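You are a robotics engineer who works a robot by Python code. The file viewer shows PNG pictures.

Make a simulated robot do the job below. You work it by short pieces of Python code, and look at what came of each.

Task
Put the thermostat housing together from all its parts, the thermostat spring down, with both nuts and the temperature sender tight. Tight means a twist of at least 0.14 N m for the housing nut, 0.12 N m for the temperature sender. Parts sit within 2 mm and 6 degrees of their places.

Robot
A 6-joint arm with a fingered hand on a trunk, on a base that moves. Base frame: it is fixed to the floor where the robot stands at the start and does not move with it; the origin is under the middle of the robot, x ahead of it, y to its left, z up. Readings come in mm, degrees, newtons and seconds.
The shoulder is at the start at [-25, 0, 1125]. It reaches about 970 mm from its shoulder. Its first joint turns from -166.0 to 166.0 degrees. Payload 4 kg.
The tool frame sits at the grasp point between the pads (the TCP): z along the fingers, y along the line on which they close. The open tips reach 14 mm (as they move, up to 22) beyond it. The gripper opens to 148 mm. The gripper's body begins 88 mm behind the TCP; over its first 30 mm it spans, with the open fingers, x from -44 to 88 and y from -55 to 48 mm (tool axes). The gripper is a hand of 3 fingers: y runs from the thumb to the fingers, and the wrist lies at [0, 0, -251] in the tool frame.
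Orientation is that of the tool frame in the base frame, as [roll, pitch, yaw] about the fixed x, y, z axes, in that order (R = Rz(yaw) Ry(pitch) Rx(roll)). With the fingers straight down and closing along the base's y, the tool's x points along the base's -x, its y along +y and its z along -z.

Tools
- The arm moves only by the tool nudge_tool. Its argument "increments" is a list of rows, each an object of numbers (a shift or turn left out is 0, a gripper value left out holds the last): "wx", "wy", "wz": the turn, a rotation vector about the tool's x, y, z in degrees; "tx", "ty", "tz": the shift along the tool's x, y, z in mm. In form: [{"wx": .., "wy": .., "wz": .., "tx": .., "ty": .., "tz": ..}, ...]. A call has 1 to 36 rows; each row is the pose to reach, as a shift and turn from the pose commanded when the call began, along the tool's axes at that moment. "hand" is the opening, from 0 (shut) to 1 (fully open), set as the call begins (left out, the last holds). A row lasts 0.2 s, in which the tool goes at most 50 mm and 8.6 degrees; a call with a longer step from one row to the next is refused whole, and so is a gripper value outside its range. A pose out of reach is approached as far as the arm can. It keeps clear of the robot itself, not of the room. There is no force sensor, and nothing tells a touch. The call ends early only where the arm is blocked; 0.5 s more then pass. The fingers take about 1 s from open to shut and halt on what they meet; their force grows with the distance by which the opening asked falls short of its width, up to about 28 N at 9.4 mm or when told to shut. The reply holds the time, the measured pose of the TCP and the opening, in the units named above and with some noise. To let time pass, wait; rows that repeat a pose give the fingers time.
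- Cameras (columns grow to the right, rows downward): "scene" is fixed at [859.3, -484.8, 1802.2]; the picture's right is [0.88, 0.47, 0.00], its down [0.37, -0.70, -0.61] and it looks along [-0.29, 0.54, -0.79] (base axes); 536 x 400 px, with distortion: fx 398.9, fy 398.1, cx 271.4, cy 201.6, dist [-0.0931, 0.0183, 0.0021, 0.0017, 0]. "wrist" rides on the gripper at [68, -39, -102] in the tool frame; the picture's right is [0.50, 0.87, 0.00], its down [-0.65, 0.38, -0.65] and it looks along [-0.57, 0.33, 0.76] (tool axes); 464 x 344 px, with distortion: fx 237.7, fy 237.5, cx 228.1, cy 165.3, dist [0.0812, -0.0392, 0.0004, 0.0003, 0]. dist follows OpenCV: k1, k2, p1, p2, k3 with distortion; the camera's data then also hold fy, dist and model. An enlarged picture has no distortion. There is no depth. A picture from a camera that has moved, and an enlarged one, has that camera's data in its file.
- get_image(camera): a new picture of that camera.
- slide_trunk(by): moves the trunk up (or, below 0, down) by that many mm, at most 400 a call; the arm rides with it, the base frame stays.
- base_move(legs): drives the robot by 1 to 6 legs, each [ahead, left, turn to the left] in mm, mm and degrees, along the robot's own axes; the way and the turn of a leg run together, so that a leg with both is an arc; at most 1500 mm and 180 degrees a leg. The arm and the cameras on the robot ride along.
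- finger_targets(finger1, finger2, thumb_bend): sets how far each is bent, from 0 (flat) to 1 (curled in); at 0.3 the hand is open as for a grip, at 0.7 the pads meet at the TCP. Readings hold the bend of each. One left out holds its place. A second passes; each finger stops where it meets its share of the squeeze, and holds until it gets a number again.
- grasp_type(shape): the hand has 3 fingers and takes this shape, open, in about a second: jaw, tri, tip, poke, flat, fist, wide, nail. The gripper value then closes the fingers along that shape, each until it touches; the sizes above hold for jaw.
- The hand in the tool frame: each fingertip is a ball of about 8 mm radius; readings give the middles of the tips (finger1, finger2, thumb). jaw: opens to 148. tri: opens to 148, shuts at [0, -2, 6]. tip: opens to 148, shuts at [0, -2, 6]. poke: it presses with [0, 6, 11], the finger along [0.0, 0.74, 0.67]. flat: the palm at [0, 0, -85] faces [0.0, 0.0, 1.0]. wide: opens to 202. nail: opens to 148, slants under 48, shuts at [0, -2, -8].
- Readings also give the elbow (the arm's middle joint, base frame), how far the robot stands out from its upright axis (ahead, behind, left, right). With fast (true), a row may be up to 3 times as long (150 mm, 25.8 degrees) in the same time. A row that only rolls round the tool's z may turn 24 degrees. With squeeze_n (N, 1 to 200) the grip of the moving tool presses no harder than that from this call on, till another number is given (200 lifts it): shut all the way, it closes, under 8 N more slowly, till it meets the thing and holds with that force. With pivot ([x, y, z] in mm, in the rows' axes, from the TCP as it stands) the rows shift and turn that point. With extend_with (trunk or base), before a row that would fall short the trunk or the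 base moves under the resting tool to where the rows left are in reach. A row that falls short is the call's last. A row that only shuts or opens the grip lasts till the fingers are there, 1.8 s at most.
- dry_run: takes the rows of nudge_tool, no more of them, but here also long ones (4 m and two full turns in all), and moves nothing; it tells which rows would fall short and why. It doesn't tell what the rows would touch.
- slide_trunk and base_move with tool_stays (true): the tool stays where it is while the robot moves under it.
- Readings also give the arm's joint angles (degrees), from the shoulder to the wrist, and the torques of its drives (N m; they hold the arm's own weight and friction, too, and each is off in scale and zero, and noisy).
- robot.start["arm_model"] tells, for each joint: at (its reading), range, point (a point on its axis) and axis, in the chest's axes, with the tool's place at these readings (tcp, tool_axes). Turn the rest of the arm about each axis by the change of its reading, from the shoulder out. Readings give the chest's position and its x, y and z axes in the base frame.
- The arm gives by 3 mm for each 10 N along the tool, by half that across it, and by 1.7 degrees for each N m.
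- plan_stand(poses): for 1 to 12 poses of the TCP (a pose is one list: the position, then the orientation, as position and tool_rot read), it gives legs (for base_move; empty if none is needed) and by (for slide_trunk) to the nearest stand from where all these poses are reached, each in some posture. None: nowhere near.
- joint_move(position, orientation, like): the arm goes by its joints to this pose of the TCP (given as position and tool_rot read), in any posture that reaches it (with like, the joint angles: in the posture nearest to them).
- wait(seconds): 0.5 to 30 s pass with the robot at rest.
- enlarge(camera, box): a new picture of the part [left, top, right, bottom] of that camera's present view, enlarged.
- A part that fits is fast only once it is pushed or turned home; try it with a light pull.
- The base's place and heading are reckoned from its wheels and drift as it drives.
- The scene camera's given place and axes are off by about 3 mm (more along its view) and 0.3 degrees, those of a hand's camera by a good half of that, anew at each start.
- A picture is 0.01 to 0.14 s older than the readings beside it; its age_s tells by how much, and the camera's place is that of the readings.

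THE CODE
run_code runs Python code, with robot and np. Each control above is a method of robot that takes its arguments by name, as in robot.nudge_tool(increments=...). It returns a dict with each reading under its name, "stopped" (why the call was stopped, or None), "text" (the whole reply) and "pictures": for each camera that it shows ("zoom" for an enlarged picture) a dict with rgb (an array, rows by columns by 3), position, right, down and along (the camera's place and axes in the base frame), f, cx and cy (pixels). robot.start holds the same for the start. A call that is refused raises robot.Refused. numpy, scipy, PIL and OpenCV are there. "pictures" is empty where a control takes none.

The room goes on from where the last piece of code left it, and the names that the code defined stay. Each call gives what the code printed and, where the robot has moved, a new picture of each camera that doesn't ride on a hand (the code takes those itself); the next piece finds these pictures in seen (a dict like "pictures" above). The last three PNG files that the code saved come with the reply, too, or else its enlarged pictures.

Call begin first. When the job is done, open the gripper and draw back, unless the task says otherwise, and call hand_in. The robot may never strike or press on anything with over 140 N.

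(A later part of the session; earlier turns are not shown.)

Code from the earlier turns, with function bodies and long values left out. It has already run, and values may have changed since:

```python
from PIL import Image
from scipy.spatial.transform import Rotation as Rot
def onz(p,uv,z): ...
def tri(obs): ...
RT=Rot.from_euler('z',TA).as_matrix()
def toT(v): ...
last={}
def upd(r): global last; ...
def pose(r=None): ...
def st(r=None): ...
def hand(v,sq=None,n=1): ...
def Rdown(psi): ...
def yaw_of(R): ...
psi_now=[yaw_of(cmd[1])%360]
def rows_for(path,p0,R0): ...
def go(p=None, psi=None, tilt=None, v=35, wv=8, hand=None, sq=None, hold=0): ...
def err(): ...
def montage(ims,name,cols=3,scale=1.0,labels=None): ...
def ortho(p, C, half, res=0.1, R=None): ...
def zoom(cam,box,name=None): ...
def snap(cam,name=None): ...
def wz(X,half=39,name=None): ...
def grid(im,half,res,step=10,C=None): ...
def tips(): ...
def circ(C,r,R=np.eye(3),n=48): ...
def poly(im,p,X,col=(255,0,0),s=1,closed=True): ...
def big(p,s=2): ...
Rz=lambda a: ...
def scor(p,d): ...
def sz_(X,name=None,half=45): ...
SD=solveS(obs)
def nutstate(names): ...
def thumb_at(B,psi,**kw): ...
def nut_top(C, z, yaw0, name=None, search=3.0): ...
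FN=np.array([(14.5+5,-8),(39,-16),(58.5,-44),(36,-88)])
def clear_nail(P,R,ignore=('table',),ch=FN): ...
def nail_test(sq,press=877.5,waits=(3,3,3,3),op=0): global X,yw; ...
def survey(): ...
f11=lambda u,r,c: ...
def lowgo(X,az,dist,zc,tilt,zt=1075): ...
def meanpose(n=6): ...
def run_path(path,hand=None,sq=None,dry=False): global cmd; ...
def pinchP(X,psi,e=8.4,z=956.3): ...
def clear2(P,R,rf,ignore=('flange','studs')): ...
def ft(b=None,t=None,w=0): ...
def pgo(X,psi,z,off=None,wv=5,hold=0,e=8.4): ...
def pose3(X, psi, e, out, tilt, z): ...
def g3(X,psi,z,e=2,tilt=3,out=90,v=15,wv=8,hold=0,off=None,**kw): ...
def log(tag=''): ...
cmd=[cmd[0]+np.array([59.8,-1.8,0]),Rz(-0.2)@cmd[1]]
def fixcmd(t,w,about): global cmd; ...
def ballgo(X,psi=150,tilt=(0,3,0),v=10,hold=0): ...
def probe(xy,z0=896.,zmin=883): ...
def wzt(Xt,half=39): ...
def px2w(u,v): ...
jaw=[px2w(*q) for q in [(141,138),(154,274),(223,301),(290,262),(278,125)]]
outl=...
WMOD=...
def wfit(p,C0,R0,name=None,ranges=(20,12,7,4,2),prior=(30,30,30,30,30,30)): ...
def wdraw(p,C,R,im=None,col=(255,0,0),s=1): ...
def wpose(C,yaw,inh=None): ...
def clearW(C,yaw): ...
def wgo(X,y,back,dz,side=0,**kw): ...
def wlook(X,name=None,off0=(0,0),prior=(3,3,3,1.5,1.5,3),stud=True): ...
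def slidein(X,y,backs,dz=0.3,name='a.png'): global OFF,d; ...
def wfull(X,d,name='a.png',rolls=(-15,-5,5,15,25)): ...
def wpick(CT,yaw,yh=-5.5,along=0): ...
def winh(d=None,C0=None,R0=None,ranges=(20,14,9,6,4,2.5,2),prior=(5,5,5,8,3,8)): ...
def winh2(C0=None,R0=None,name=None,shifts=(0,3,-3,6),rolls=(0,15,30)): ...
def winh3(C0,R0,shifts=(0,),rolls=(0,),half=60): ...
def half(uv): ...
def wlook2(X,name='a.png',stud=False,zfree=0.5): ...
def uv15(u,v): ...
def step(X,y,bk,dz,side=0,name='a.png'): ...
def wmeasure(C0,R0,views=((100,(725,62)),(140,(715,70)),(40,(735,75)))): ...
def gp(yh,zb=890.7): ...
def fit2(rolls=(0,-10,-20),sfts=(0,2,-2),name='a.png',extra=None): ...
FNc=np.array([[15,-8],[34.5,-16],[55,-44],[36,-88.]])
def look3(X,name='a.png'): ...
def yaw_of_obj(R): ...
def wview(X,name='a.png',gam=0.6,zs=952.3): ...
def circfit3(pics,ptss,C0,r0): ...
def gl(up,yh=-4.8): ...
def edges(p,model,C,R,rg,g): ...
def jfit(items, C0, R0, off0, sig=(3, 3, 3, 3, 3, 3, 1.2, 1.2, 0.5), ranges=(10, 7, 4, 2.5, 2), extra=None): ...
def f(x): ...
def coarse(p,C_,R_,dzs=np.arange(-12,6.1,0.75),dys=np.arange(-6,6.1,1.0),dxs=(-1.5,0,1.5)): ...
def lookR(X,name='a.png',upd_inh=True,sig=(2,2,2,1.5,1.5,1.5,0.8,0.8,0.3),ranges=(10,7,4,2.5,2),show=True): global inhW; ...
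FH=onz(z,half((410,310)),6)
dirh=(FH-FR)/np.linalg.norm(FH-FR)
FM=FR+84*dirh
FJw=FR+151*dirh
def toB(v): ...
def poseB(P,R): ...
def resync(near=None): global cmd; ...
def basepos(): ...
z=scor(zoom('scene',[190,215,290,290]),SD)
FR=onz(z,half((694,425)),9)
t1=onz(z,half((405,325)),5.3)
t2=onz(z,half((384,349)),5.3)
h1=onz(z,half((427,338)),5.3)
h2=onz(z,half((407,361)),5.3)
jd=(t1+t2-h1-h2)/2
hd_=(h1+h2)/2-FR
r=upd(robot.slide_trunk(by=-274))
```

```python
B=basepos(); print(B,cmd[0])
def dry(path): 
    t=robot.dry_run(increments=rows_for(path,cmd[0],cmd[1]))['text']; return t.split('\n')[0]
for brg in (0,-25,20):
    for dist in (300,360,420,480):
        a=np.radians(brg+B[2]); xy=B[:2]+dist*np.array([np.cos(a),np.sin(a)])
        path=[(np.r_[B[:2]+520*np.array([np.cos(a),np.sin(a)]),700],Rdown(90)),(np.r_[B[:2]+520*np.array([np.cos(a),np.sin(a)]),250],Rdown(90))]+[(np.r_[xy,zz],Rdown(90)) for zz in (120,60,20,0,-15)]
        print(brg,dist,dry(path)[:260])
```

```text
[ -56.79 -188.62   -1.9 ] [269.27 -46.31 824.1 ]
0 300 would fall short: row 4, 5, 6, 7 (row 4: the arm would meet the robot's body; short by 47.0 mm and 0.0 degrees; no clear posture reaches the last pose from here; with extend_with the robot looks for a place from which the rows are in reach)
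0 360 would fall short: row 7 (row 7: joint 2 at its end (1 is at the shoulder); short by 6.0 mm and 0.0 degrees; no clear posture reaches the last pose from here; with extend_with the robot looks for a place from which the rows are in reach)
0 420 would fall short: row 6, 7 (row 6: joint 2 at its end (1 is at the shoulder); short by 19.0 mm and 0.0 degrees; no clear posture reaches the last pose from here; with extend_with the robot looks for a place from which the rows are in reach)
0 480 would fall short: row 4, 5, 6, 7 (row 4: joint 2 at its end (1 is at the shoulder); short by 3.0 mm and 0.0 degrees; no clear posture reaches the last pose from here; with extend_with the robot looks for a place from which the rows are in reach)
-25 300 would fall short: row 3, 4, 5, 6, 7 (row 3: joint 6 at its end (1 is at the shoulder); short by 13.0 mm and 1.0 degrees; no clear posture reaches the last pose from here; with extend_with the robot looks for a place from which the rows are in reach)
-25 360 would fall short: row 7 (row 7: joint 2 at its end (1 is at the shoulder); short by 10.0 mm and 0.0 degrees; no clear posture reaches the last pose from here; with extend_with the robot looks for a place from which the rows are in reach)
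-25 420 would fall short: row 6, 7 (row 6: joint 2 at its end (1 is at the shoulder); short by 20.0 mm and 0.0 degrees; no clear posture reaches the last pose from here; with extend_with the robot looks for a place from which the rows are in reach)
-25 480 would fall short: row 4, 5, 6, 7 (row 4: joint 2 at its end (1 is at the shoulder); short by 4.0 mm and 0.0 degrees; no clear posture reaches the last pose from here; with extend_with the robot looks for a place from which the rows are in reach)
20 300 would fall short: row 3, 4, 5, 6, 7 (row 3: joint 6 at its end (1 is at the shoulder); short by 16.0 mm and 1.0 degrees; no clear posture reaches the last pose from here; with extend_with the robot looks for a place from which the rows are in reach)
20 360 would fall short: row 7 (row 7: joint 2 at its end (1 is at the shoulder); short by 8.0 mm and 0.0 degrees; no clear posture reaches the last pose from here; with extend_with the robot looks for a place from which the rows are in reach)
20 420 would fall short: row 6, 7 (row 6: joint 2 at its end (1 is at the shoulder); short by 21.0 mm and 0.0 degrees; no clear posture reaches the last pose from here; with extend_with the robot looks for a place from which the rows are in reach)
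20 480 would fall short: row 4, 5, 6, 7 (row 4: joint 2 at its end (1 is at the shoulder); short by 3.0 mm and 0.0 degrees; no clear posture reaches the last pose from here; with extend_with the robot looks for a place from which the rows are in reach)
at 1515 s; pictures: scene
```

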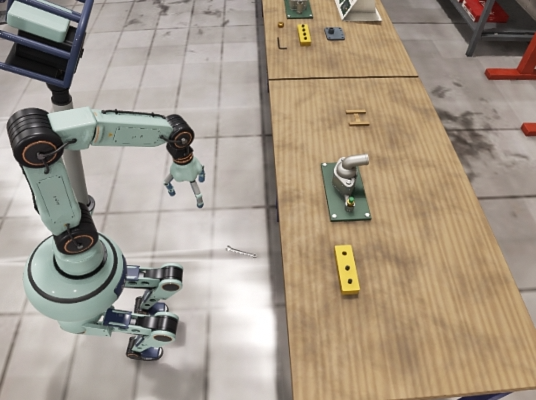

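```python
def ahead(d,z,l=0):
    B=basepos(); a=np.radians(B[2]); return np.r_[B[:2]+d*np.array([np.cos(a),np.sin(a)])+l*np.array([-np.sin(a),np.cos(a)]),z]
for ps in (158.7,):
  for dist in (320,335,350,365,380):
    path=[(ahead(450,700),Rdown(ps)),(ahead(450,300),Rdown(ps))]+[(ahead(dist,zz),Rdown(ps)) for zz in (250,120,40,0,-25)]
    print(ps,dist,dry(path)[:130])
go(ahead(430,800),158.7,v=30); st()
go(ahead(430,520),158.7,v=30); st()
```

```text
158.7 320 would fall short: row 7 (row 7: the arm would meet the robot's body; short by 17.0 mm and 0.0 degrees; no clear posture reaches th
158.7 335 would fall short: row 7 (row 7: the arm would meet the robot's body; short by 18.0 mm and 0.0 degrees; no clear posture reaches th
158.7 350 would fall short: row 7 (row 7: the arm would meet the robot's body; short by 16.0 mm and 0.0 degrees; no clear posture reaches th
158.7 365 would fall short: row 7 (row 7: joint 2 at its end (1 is at the shoulder); short by 18.0 mm and 0.0 degrees; no clear posture reac
158.7 380 would fall short: row 7 (row 7: joint 2 at its end (1 is at the shoulder); short by 23.0 mm and 0.0 degrees; no clear posture reac
t 1516.8 pos [ 373.13 -204.27  801.1 ] rpy [-180.     0.1  158.5] open 99.7 jaw bend [0.43, 0.43, 0.43] q [-0.1, -0.2, 0.0, 108.9, -0.1, 57.2, -70.4]
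t 1519.7 pos [ 373.93 -203.12  522.  ] rpy [-179.9    0.3  158.4] open 99.7 jaw bend [0.43, 0.43, 0.43] q [-0.1, 31.4, 0.0, 115.9, -0.6, 18.6, -69.7]
at 1520 s; pictures: scene
```

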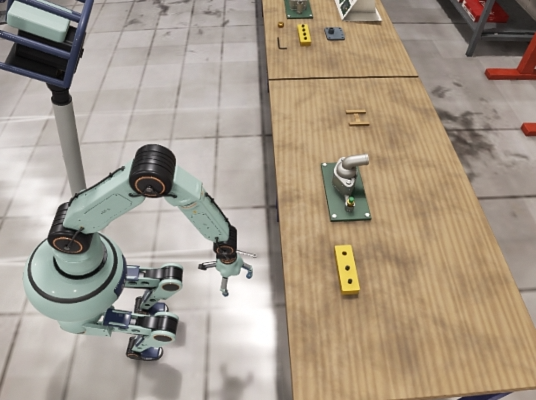

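```python
go(ahead(430,400),158.7,v=20); st()
go(ahead(420,280),158.7,v=20); st()
go(ahead(360,150),158.7,v=20); st(); print(last['text'])
```

```text
t 1521.5 pos [ 374.93 -203.6   400.6 ] rpy [-179.8    0.1  158.5] open 99.7 jaw bend [0.43, 0.43, 0.43] q [-0.1, 49.1, 0.0, 108.2, -1.3, 8.6, -69.0]
t 1523.3 pos [ 364.83 -202.58  280.1 ] rpy [-179.9    0.   158.4] open 99.7 jaw bend [0.43, 0.43, 0.43] q [-0.2, 66.7, 0.0, 96.5, -4.2, 2.8, -66.0]
t 1525.3 pos [ 306.6  -200.46  151.2 ] rpy [-179.9    0.   158.4] open 99.7 jaw bend [0.43, 0.43, 0.43] q [-0.3, 86.1, 0.0, 84.6, 2.9, -4.8, -73.1]
time_s: 1525.3
position: [366.0, -15.2, 151.2]
tool_rot: [-179.9, 0.0, -170.8]
opening: 99.7
shape: jaw
bend: [0.43, 0.43, 0.43]
fingertips: [[50.6, 29.0, 6.9], [-50.1, 29.8, 6.3], [0.1, -58.2, 5.9]]
joint angles: [-0.3, 86.1, 0.0, 84.6, 2.9, -4.8, -73.1]
joint torques: [-1.33, -19.58, 1.16, -0.23, -0.2, -0.01, -0.01]
elbow: [360.3, -19.6, 749.8]
joints allow a turn about the tool's z of: [250.0, -110.0]
trunk travel left (down, up): [0.0, 317.0]
robot x, y, heading: [47.8, -191.1, 28.9]
stands out: [441.0, 307.0, 329.0, 260.0]
chest position: [15.4, -209.8, 859.4]
chest axes: [[0.8497, 0.4681, -0.2426], [-0.4825, 0.8759, 0.0], [0.2125, 0.1171, 0.9701]]
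at 1525 s; pictures: scene
```

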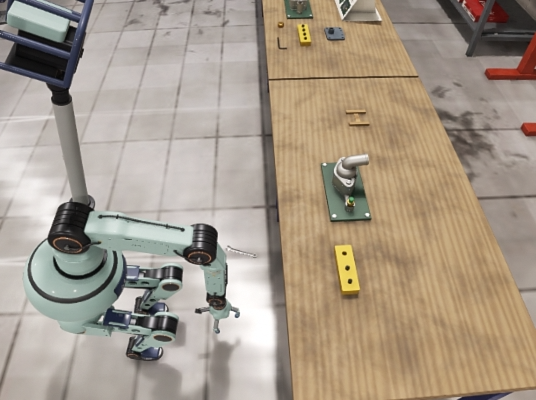

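```python
r=upd(robot.base_move(legs=[[0,417,0],[60,0,0]])); resync(); print(r['text']); print(basepos(),cmd[0])
w=snap('wrist'); s=scor(zoom('scene',[190,180,310,270]),SD)
im=big(w,2); FMid=np.array([370.8,214.1,6]); poly(im,w,[FR,(t1+t2)/2],s=2,closed=False); Image.fromarray(im).save('a.png'); 
im=big(s,2); poly(im,s,circ(cmd[0]-[0,0,6],58),s=2); Image.fromarray(im).save('b.png')
```

```text
time_s: 1530.2
position: [222.8, 370.0, 151.9]
tool_rot: [-180.0, 0.1, -171.2]
opening: 99.7
shape: jaw
bend: [0.43, 0.43, 0.43]
fingertips: [[50.6, 29.0, 6.9], [-50.1, 29.8, 6.3], [0.1, -58.2, 5.9]]
joint angles: [-0.3, 86.0, 0.0, 84.7, 2.9, -4.8, -73.0]
joint torques: [-1.16, -18.98, 1.25, -0.45, -0.18, -0.02, -0.05]
elbow: [215.2, 366.2, 747.3]
trunk travel left (down, up): [-3.0, 314.0]
robot x, y, heading: [-92.4, 193.3, 28.2]
stands out: [441.0, 307.0, 329.0, 260.0]
chest position: [-129.8, 178.3, 859.2]
chest axes: [[0.8533, 0.4615, -0.2427], [-0.4757, 0.8796, 0.0], [0.2135, 0.1155, 0.9701]]
[ 19.61 213.35  -2.6 ] [380.83 203.73 151.9 ]
at 1530 s; pictures: scene, a.png, b.png
```

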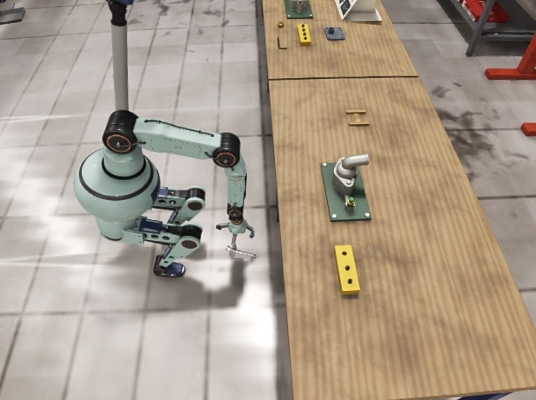

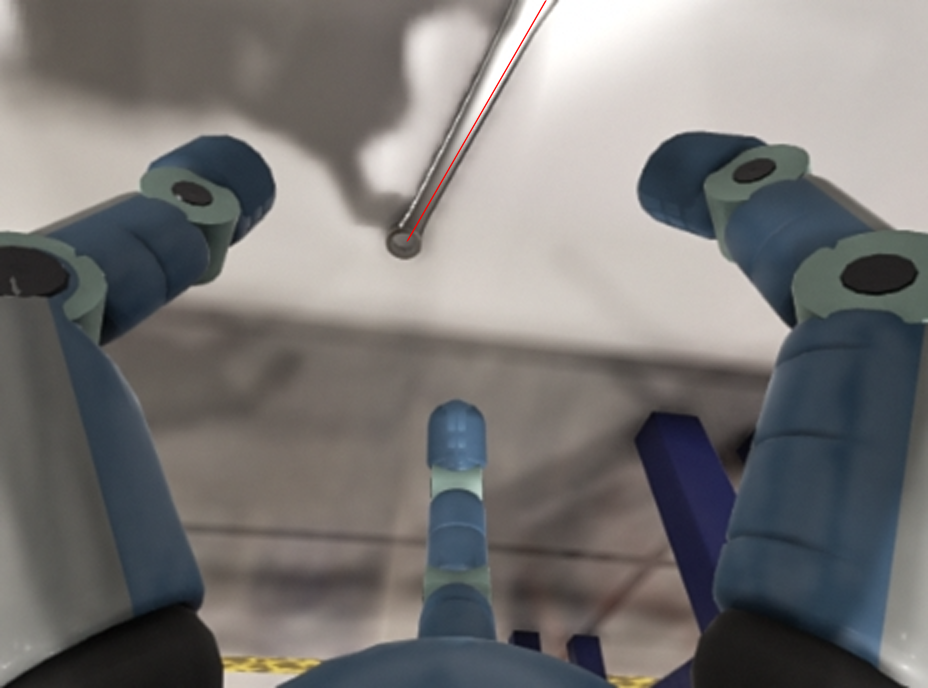

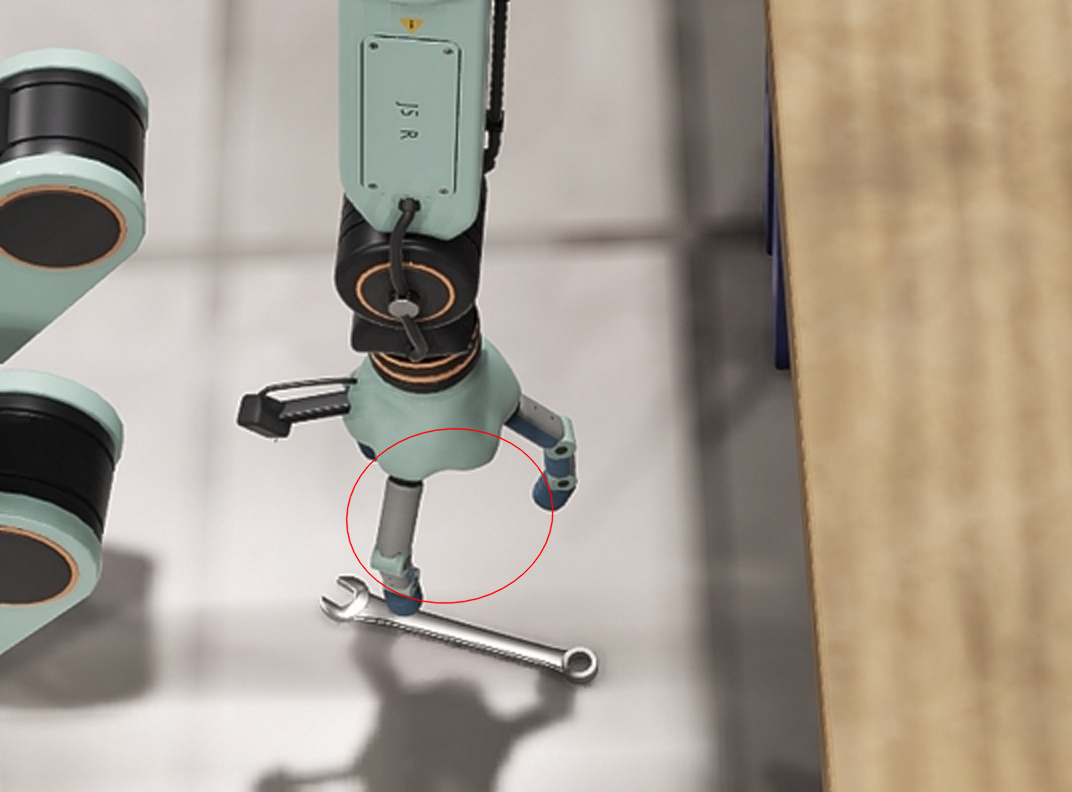

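```python
r=upd(robot.base_move(legs=[[0,18,0]])); resync(); print(basepos(),cmd[0],last['trunk travel left (down, up)'])
upd(robot.grasp_type(shape='nail')); hand(44/148,6,3)
go(ahead(352,80),158.7,v=15,hold=2); st(); F1=[snap('wrist'),wz([371,214,6],70),wz([449,184,9],45)]
go(ahead(352,35),158.7,v=15,hold=2); st(); print(err()); F2=[snap('wrist'),wz([371,214,6],70),wz([449,184,9],45)]
montage(F1+F2,'a.png',3)
```

```text
[ 23.03 235.88  -2.5 ] [381.33 221.36 151.9 ] [-3.0, 314.0]
t 1536.1 pos [374.51 219.49  80.3 ] rpy [-180.     0.1  158.5] open 42.9 nail bend [0.62, 0.62, 0.51] q [0.0, 97.9, 0.0, 69.1, 5.1, -1.0, -76.0]
t 1537.2 pos [373.55 221.    35.4 ] rpy [-179.9    0.   158.5] open 42.9 nail bend [0.62, 0.62, 0.51] q [0.0, 106.8, 0.0, 54.9, -2.2, 4.2, -68.7]
(array([-1.18,  0.61,  0.4 ]), array([-0.09,  0.04, -0.2 ]))
at 1537 s; pictures: scene, a.png
```

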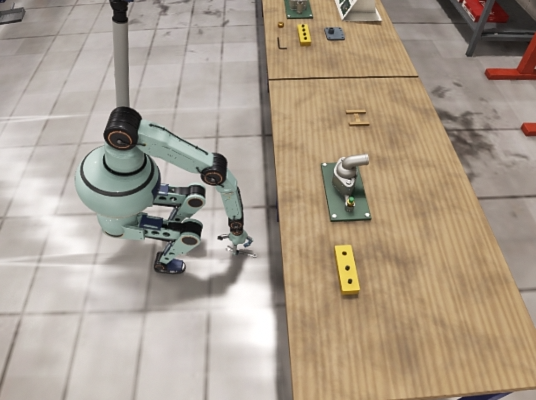

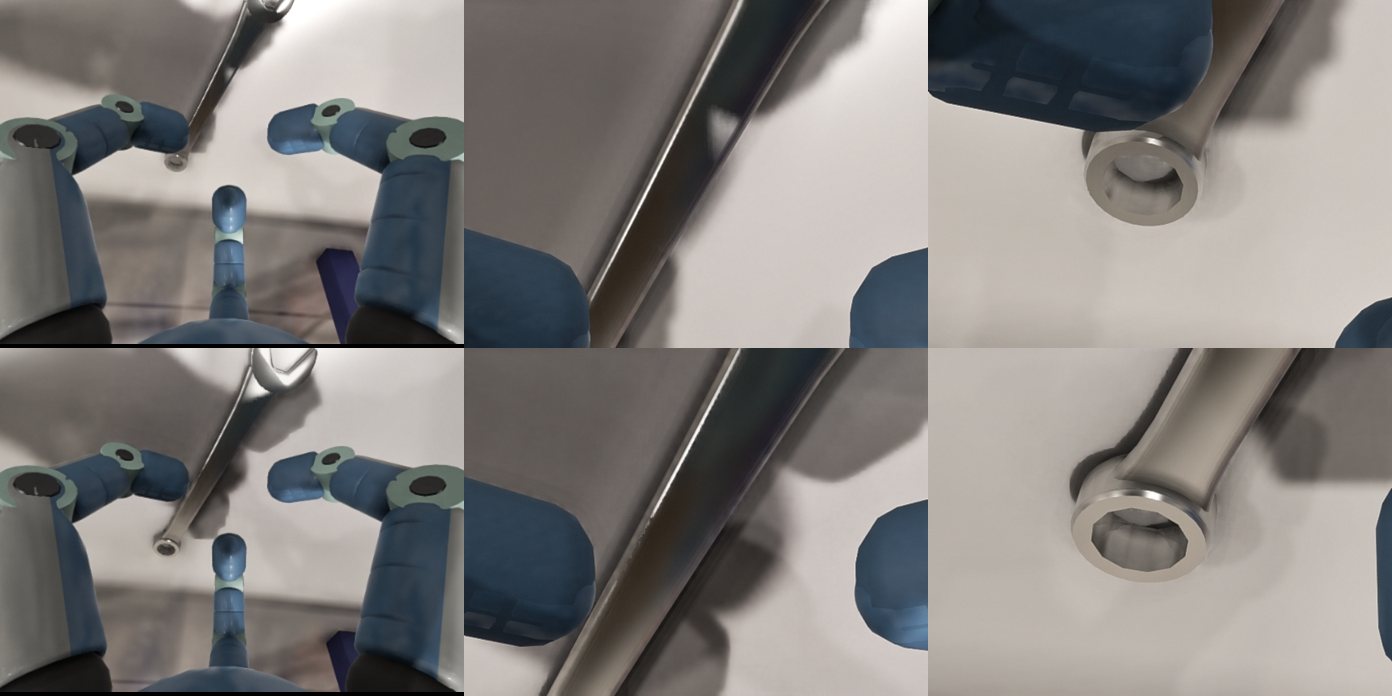

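```python
rc,res=tri([(F1[2],(1142-928,187)),(F2[2],(1140-928,540-348))]); print(rc,res,onz(F2[2],(212,192),9.3))
Rf=Rz(158.7); Cc=np.r_[cmd[0][:2],3.9]
a=grid(ortho(F2[1],Cc,25,0.1,Rf),25,0.1,5); b=grid(ortho(F1[1],Cc,25,0.1,Rf),25,0.1,5); montage([a,b],'a.png',2)
print('ring in tool xy',Rf.T@(onz(F2[2],(212,192),9.3)-Cc))
```

```text
[449.87 181.75  12.15] [0.12, 0.12] [453.37 181.27   9.3 ]
ring in tool xy [-87.48   7.88   5.4 ]
at 1537 s; pictures: a.png
```

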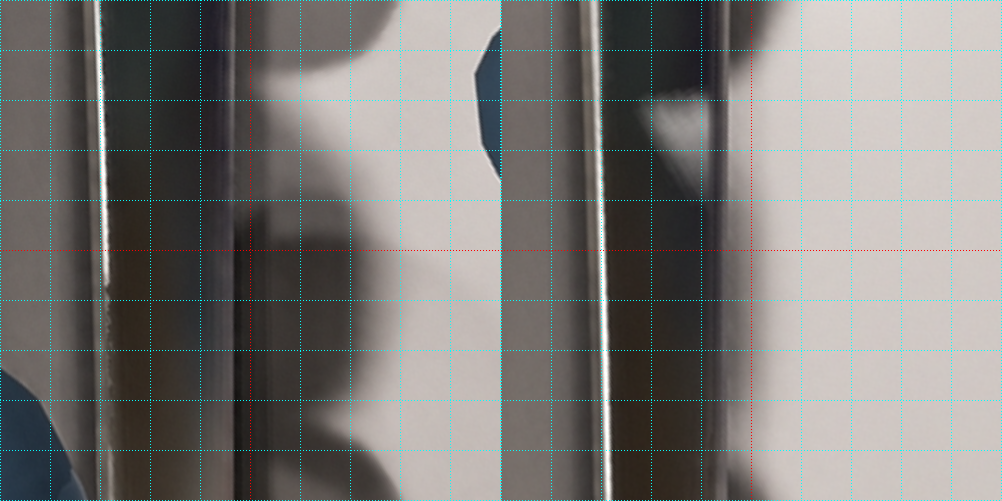

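```python
PF=np.r_[cmd[0][:2],0]+Rf@np.array([-2.0,3.3,0]); PS=159.3
print(dry([(PF+[0,0,zz],Rdown(PS)) for zz in (20,5,0,-4)]))
go(PF+[0,0,12],PS,v=8,hold=1); go(PF+[0,0,5],PS,v=4,hold=1); log(); b=last['joint torques'][1]
for zz in (3,1.5,0.5,-0.5,-1.5,-2.5):
    go(PF+[0,0,zz],PS,hold=1); log()
    if last['joint torques'][1]-b>0.9: break
st(); p=wzt([0,-5,-4],70); Cc=np.r_[cmd[0][:2],cmd[0][2]+4.2]
montage([p,grid(ortho(p,Cc,17,0.1,Rz(PS)),17,0.1,5)],'a.png',2,1.3)
```

```text
every row is in reach
 t 1539.0 psi 159.3 z 5.0 err [ 0.3  0.7 -1.1] tq [ -1.51 -16.57  -2.03  -0.24  -0.04  -0.01] r [29.8 29.7 30.5] tz [-7.9 -8.7 -8.4]
 t 1539.5 psi 159.3 z 3.0 err [-0.8  0.3 -0.5] tq [ -1.26 -16.57  -2.32  -0.19  -0.05  -0.07] r [29.8 29.7 30.5] tz [-7.9 -8.7 -8.4]
 t 1540.1 psi 159.3 z 1.5 err [ 0.9  0.1 -0.7] tq [ -1.05 -15.81  -2.42  -0.16   0.    -0.08] r [29.8 29.7 30.5] tz [-7.9 -8.7 -8.4]
 t 1540.6 psi 159.3 z 0.5 err [-0.4  0.   0. ] tq [ -0.99 -16.66  -2.28  -0.09  -0.07  -0.09] r [29.8 29.7 30.5] tz [-7.9 -8.7 -8.4]
 t 1541.1 psi 159.3 z -0.5 err [-0.3  0.1  0.7] tq [ -1.08 -15.78  -2.09  -0.22  -0.11  -0.04] r [29.8 29.7 30.5] tz [-7.9 -8.7 -8.4]
 t 1542.0 psi 159.3 z -1.5 err [-0.1  1.4  0.4] tq [ -1.1  -15.26  -2.26  -0.22  -0.06  -0.05] r [28.3 27.5 29.6] tz [-9.5 -8.9 -8.9]
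t 1542.0 pos [375.34 217.95  -1.1 ] rpy [-179.9    0.1  159. ] open 41.2 nail bend [0.64, 0.64, 0.52] q [0.3, 116.2, 0.0, 38.4, -0.1, 11.3, -71.6]
at 1542 s; pictures: scene, a.png
```

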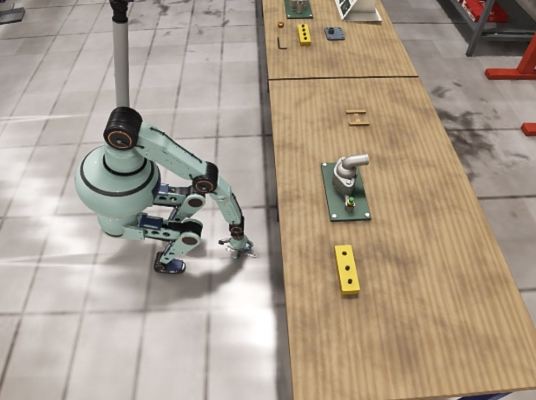

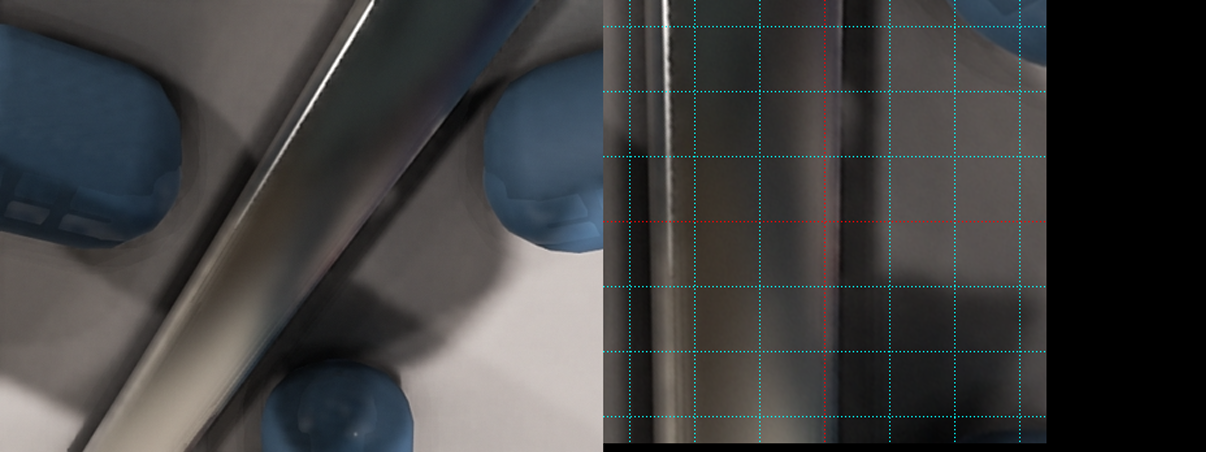

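```python
go(PF+[0,0,-0.6],PS,hold=1); ims=[wzt([68,-8,-6],70)]
hand(0,6,1); log('closed')
for i in range(3): upd(robot.wait(seconds=0.5)); log()
ims.append(wzt([68,-8,-6],70))
go(PF+[0,0,8],PS,v=4,hold=1); log('lift'); upd(robot.wait(seconds=1)); log()
ims.append(wzt([68,-8,-6],70)); ims.append(wzt([0,-5,-4],70)); ims.append(wzt([-84,-6,-6],50)); ims.append(zoom('scene',[195,215,285,282]))
montage(ims,'a.png',3)
```

```text
closed t 1543.5 psi 159.3 z -0.6 err [0.1 1.4 0.6] tq [ -0.83 -14.88  -2.11  -0.25   0.05  -0.06] r [24.3 22.8 23.2] tz [-7.6 -7.7 -7.5]
 t 1544.0 psi 159.3 z -0.6 err [-0.2  0.9  0.5] tq [ -1.7  -15.16  -1.97  -0.17  -0.11   0.  ] r [17.1 16.5 18.7] tz [-8.5 -8.  -7.9]
 t 1544.5 psi 159.3 z -0.6 err [1.7 0.8 2. ] tq [ -0.36 -13.65  -1.12  -0.16   0.27  -0.09] r [11.7 10.9 19.5] tz [-8.4 -6.9 -8. ]
 t 1545.0 psi 159.3 z -0.6 err [1.4 0.6 1.7] tq [ -0.4  -13.97  -1.87  -0.28   0.3   -0.03] r [ 9.1  8.1 19.5] tz [-7.8 -8.2 -8. ]
lift t 1546.0 psi 159.3 z 8.0 err [-0.  -0.5 -0.2] tq [ -0.94 -16.33  -2.64  -0.13   0.14  -0.1 ] r [ 9.1  8.1 19.1] tz [-7.8 -8.2 -9.2]
 t 1547.0 psi 159.3 z 8.0 err [-0.1 -0.5 -0.2] tq [ -0.91 -16.42  -2.27  -0.18   0.07  -0.11] r [ 9.1  8.1 19.1] tz [-7.8 -8.2 -9.2]
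at 1547 s; pictures: scene, a.png
```

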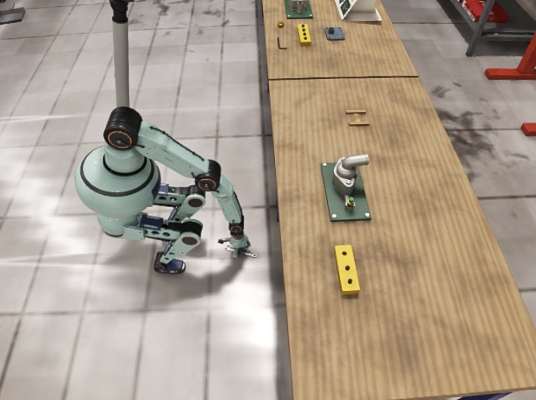

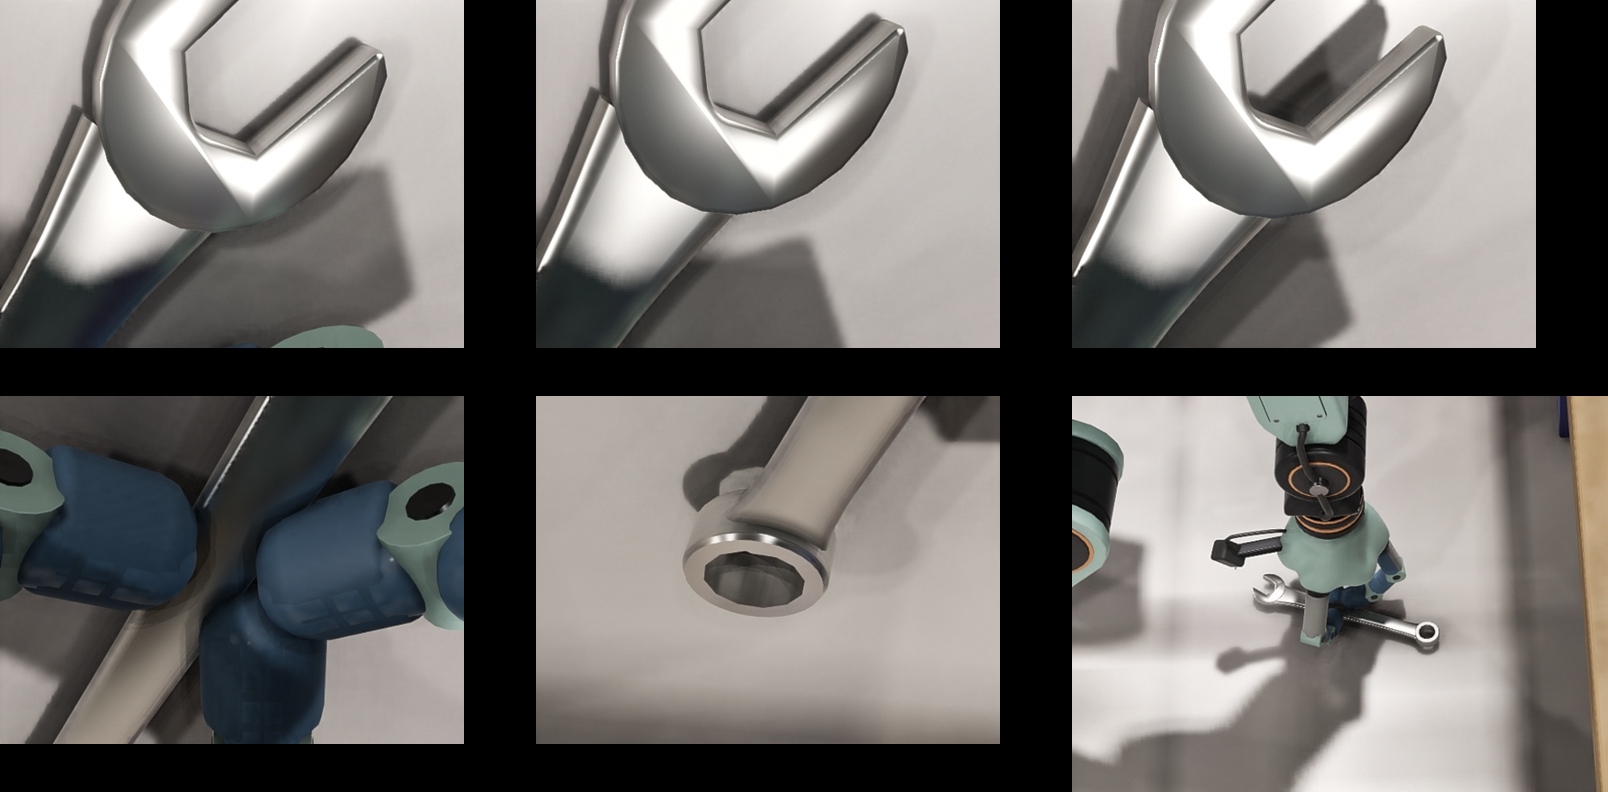

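```python
def held():
    r=tips()[[0,2,4]]; ok=r[2]>17.3 and min(r[:2])>7; 
    if not ok: print('GRIP CHANGED',r)
    return ok
go(ahead(352,30),PS,v=6); go(ahead(352,130),PS,v=8); st(); log()
if held():
    go(ahead(375,260),PS,v=12); st(); log()
if held():
    go(ahead(385,420),PS,v=12); st(); log()
print(last['stands out']); wzt([68,-8,-6],70); Image.fromarray(wzt([68,-8,-6],70)['rgb']).save('a.png')
```

```text
t 1551.2 pos [374.92 220.18 129.3 ] rpy [-179.9    0.1  159. ] open 10.7 nail bend [0.74, 0.74, 0.56] q [-0.1, 89.5, 0.0, 81.2, 2.1, -4.8, -73.4]
 t 1551.2 psi 159.3 z 130.0 err [ 0.2 -0.2 -0.7] tq [ -1.16 -19.4   -0.38  -0.23  -0.03  -0.05] r [ 9.1  8.1 19.1] tz [-7.8 -8.2 -9.2]
t 1554.1 pos [397.73 219.97 259.1 ] rpy [-179.9    0.1  159. ] open 10.7 nail bend [0.74, 0.74, 0.56] q [0.0, 69.4, 0.0, 100.9, 2.1, -4.4, -73.5]
 t 1554.1 psi 159.3 z 260.0 err [ 0.   0.6 -0.9] tq [ -1.07 -19.51  -0.96  -0.15   0.13  -0.05] r [ 9.1  8.1 19.1] tz [-7.8 -8.2 -9.2]
t 1557.3 pos [407.81 219.9  420.  ] rpy [-179.9    0.   159.6] open 10.7 nail bend [0.74, 0.74, 0.56] q [-0.2, 44.8, 0.0, 117.9, -1.8, 3.3, -69.9]
 t 1557.3 psi 159.3 z 420.0 err [0.1 0.9 0. ] tq [ -0.6  -19.31  -1.86  -0.09   0.13  -0.09] r [ 9.1  8.1 19.1] tz [-7.8 -8.2 -9.2]
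[450.0, 307.0, 329.0, 260.0]
at 1557 s; pictures: scene, a.png
```

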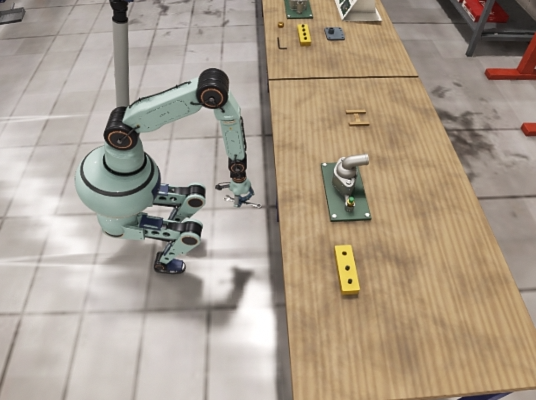

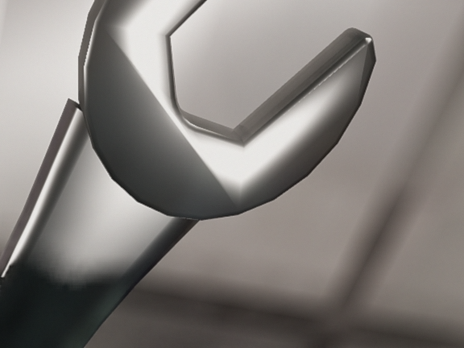

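```python
print(dry([(ahead(385,z_),Rdown(PS)) for z_ in (600,750,920)]+[(np.array([690,150,z_]),Rdown(PS)) for z_ in (920,878)]))
go(ahead(385,680),PS,v=14); log(); print(last['stands out'])
if held(): go(ahead(385,925),PS,v=14); log(); st()
if held(): go([690,150,915],PS,v=14,hold=1); log(); st()
s=sz_(cmd[0],None,50); im=big(s,1); poly(im,s,circ(cmd[0]+[0,0,8],18)); montage([wzt([68,-8,-6],70),im],'a.png',2)
```

```text
would fall short: row 4, 5 (row 4: the arm is stretched; short by 35.0 mm and 0.0 degrees; the last pose is in reach with the trunk moved by 150.0 mm; with extend_with the robot looks for a place from which the rows are in reach)
 t 1561.4 psi 159.3 z 680.0 err [ 0.6 -0.3  1. ] tq [ -0.94 -13.04  -5.44  -0.13   0.14  -0.1 ] r [ 9.1  8.1 19.1] tz [-7.8 -8.2 -9.2]
[451.0, 307.0, 329.0, 260.0]
 t 1565.4 psi 159.3 z 925.0 err [0.5 1.3 0.5] tq [-1.37 -9.66 -7.57 -0.21  0.09 -0.05] r [ 9.1  8.2 19.1] tz [-7.8 -8.3 -9.2]
t 1565.4 pos [408.24 220.22 925.5 ] rpy [180.    0.2 159.5] open 10.7 nail bend [0.74, 0.74, 0.56] q [-0.3, -11.6, 0.0, 101.9, -0.1, 75.5, -71.5]
time_s: 1569.8
position: [482.2, 473.4, 915.0]
tool_rot: [-180.0, 0.3, -169.7]
opening: 10.6
shape: nail
bend: [0.74, 0.74, 0.56]
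fingertips: [[7.7, 4.8, -7.8], [-7.1, 4.1, -8.3], [0.2, -19.1, -9.2]]
joint angles: [5.1, 47.7, 0.0, 5.7, 1.3, 112.4, -76.3]
joint torques: [-0.35, -25.96, 1.31, -6.05, -0.17, 0.02, -0.08]
elbow: [205.8, 349.6, 996.9]
out of reach, approached as far as the arm can: row 19 (row 19: the arm is stretched; short by 5.0 mm and 0.0 degrees)
joints allow a turn about the tool's z of: [240.0, -90.0]
trunk travel left (down, up): [-3.0, 314.0]
robot x, y, heading: [-101.0, 214.3, 28.3]
stands out: [702.0, 308.0, 329.0, 260.0]
chest position: [-139.9, 193.8, 860.9]
chest axes: [[0.8533, 0.4614, -0.2428], [-0.4756, 0.8797, 0.0], [0.2135, 0.1155, 0.9701]]
ep 34.79498554540442 er 0.36055500081778435
Traceback (most recent call last):
  File "code236", line 4, in <module>
    if held(): go([690,150,915],PS,v=14,hold=1); log(); st()
               ~~^^^^^^^^^^^^^^^^^^^^^^^^^^^^^^
  File "code10", line 35, in go
    try: r=run_path(path,hand,sq)
           ~~~~~~~~^^^^^^^^^^^^^^
  File "code137", line 20, in run_path
    print(r['text']); print('ep',ep,'er',er); cmd=list(pose()); raise RuntimeError('stopped')
                                                                ^^^^^^^^^^^^^^^^^^^^^^^^^^^^^
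RuntimeError: stopped
at 1570 s; pictures: scene
```

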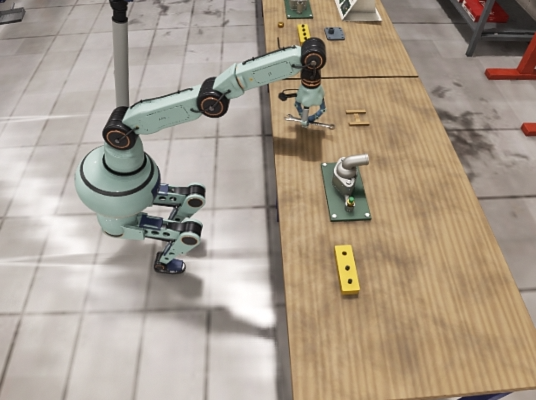

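```python
import inspect
st(); log(); print(basepos(), last.get('elbow'))
print([k for k in last.keys()])
print(FN,FNc)
s=snap('scene'); w=snap('wrist'); z=sz_(np.array([600,160,890.]),None,90)
montage([s,w,z],'a.png',2,1.4)
print(robot.start['arm_model'])
```

```text
t 1569.8 pos [656.59 159.72 915.  ] rpy [180.    0.3 159.5] open 10.6 nail bend [0.74, 0.74, 0.56] q [5.1, 47.7, 0.0, 5.7, 1.3, 112.4, -76.3]
 t 1569.8 psi 159.5 z 915.0 err [0. 0. 0.] tq [ -0.35 -25.96  -6.05  -0.17   0.02  -0.08] r [ 9.1  8.2 19.1] tz [-7.8 -8.3 -9.2]
[ 22.98 235.79  -2.5 ] [205.8, 349.6, 996.9]
['stopped', 'text', 'time_s', 'position', 'tool_rot', 'opening', 'shape', 'bend', 'fingertips', 'joint angles', 'joint torques', 'elbow', 'out of reach, approached as far as the arm can', "joints allow a turn about the tool's z of", 'trunk travel left (down, up)', 'robot x, y, heading', 'stands out', 'chest position', 'chest axes', 'pictures']
[[ 19.5  -8. ]
 [ 39.  -16. ]
 [ 58.5 -44. ]
 [ 36.  -88. ]] [[ 15.   -8. ]
 [ 34.5 -16. ]
 [ 55.  -44. ]
 [ 36.  -88. ]]
{'at': [32.93, 2.48, 0.0, 102.21, 4.46, 68.92, -124.3], 'range': [[-164.0, 164.0], [-84.0, 118.0], [0.0, 0.0], [2.0, 147.0], [-164.0, 164.0], [-115.0, 115.0], [-172.0, 172.0]], 'point': [[30.0, 0.0, -167.5], [30.0, 0.0, 0.0], [34.1, -2.6, 112.2], [75.5, -29.4, 372.4], [173.3, -92.8, 381.2], [364.2, -216.4, 321.6], [373.5, -216.4, 252.2]], 'axis': [[0.0, 0.0, -1.0], [0.5435, 0.8394, 0.0], [0.0, 0.0, 0.0], [0.5435, 0.8394, 0.0], [0.812, -0.5258, -0.2535], [0.5585, 0.8261, 0.0753], [0.1336, 0.0, -0.991]], 'slides': [False, False, False, False, False, False, False], 'tcp': [397.6, -216.4, 73.1], 'tool_axes': [[-0.991, -0.0001, -0.1336], [-0.0001, 1.0, 0.0], [0.1336, 0.0, -0.991]]}
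at 1570 s; pictures: a.png
```

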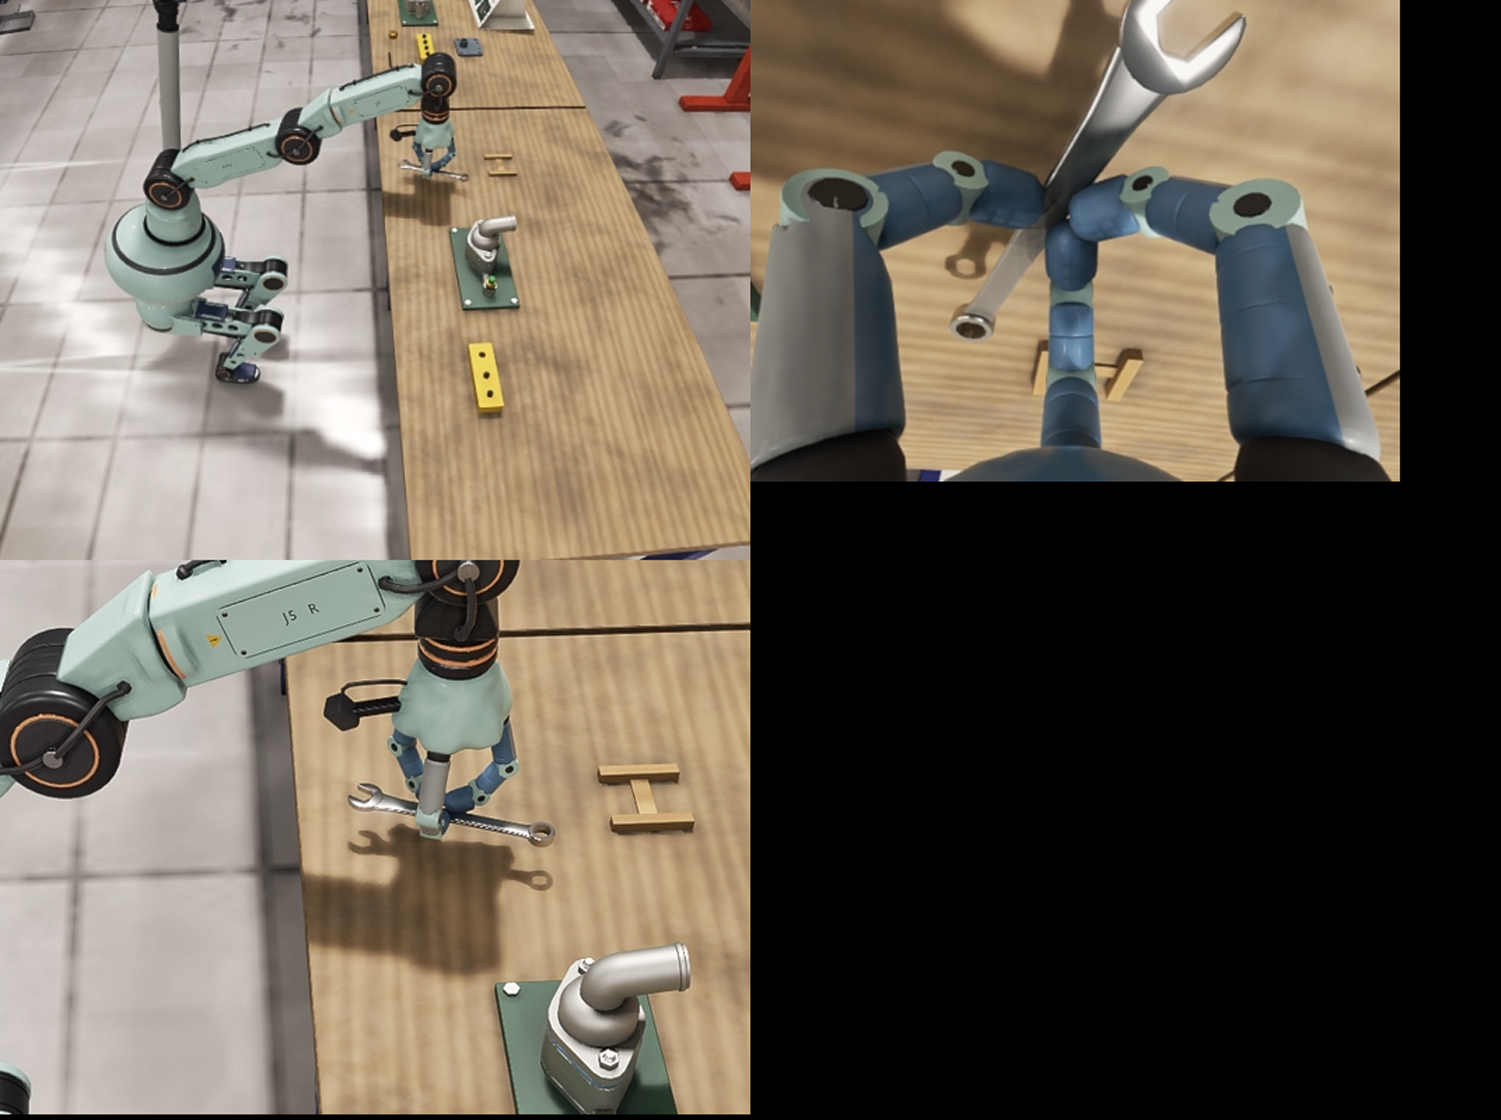

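```python
go([625,160,902],159.5,v=12); held()
go([625,160,902],0,wv=8,hold=1); log(); print(held())
z=sz_(np.array([600,160,890.]),None,55); w=snap('wrist')
im=big(z,1); poly(im,z,np.array([[544,60,879.7],[544,260,879.7]]),(255,0,0))
poly(im,z,circ(cmd[0]+[0,0,-10],3),(0,255,0))
montage([im,w],'a.png',2,1.5); print(len(WMOD),WMOD[0],np.array(jaw),np.array(outl))
```

```text
t 1575.2 psi 0 z 902.0 err [ 2.1 -1.7 -1.1] tq [ -0.55 -22.36  -7.38  -0.19  -0.09  -0.06] r [ 9.1  8.2 19.1] tz [-7.8 -8.3 -9.2]
True
90 (array([8.01, 6.65, 0.  ]), array([-1., -0.,  0.])) [[ 9.46  6.66  0.  ]
 [-4.21  6.62  0.  ]
 [-7.53 -0.    0.  ]
 [-4.27 -7.04  0.  ]
 [ 9.48 -7.11  0.  ]] [[ 10.03   7.41   0.  ]
 [  9.42   9.57   0.  ]
 [  6.92  11.81   0.  ]
 [  3.37  13.55   0.  ]
 [ -0.54  14.71   0.  ]
 [ -5.07  14.63   0.  ]
 [ -9.74  13.06   0.  ]
 [-13.34   9.87   0.  ]
 [-15.65   5.57   0.  ]
 [-16.71   0.65   0.  ]
 [-16.08  -4.43   0.  ]
 [-13.81  -9.16   0.  ]
 [ -9.82 -12.75   0.  ]
 [ -5.   -14.9    0.  ]
 [ -1.01 -15.17   0.  ]
 [  3.3  -14.27   0.  ]
 [  7.18 -12.42   0.  ]
 [  9.51 -10.12   0.  ]
 [ 10.02  -7.86   0.  ]]
at 1575 s; pictures: scene, a.png
```

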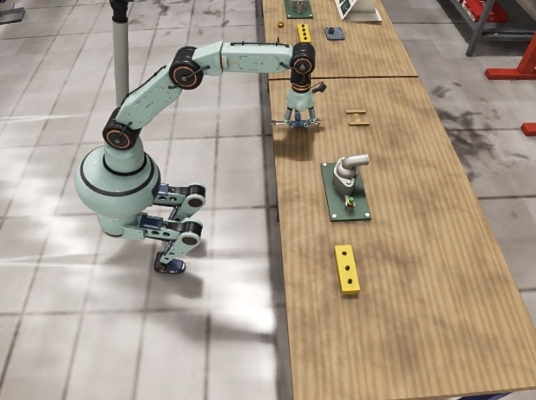

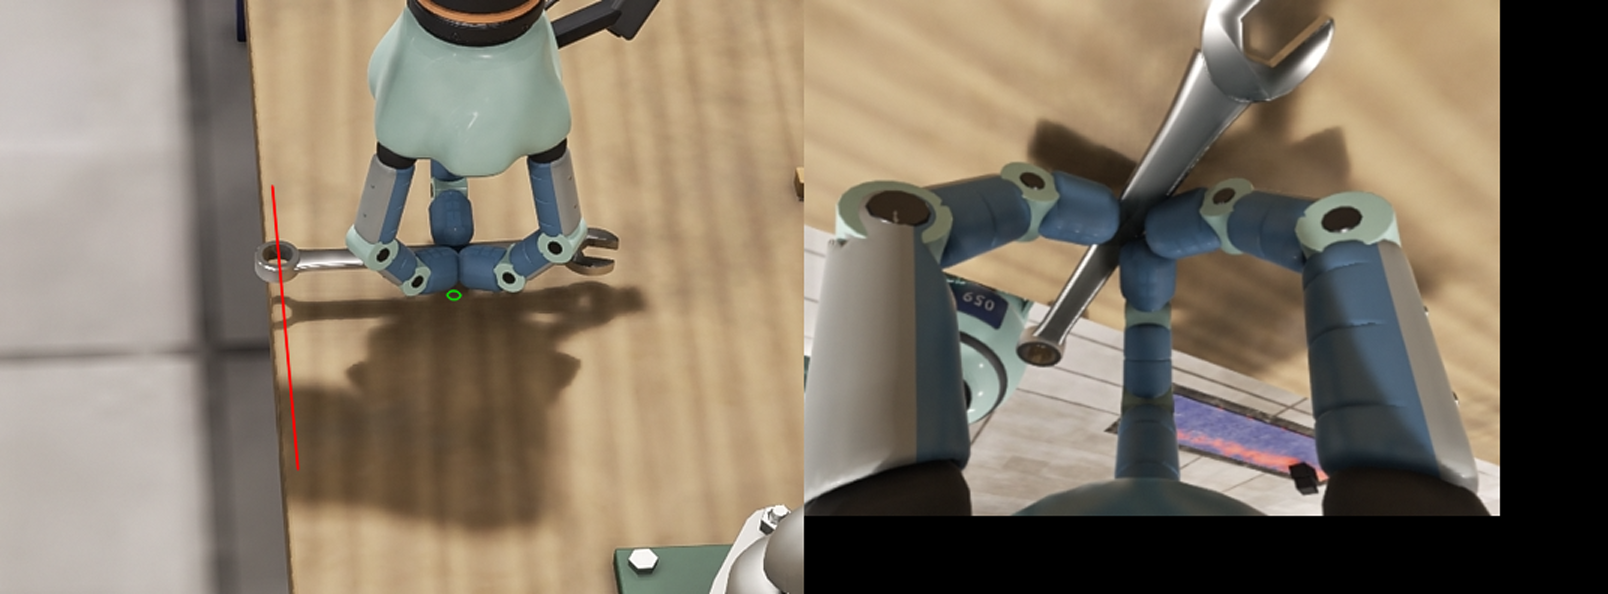

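```python
WMODF=[(p*[1,-1,1],t*[1,-1,1]) for p,t in WMOD]
jawF=[np.array(p)*[1,-1,1] for p in jaw]; outlF=[np.array(p)*[1,-1,1] for p in outl]
z=sz_(np.array([600,165,895.]),None,45); w=snap('wrist')
a=grid(ortho(z,[600,165,879.7],100,0.25),100,0.25,10); b=grid(ortho(z,[600,165,906],100,0.25),100,0.25,10)
montage([a,b],'a.png',2)
```

```text
at 1575 s; pictures: a.png
```

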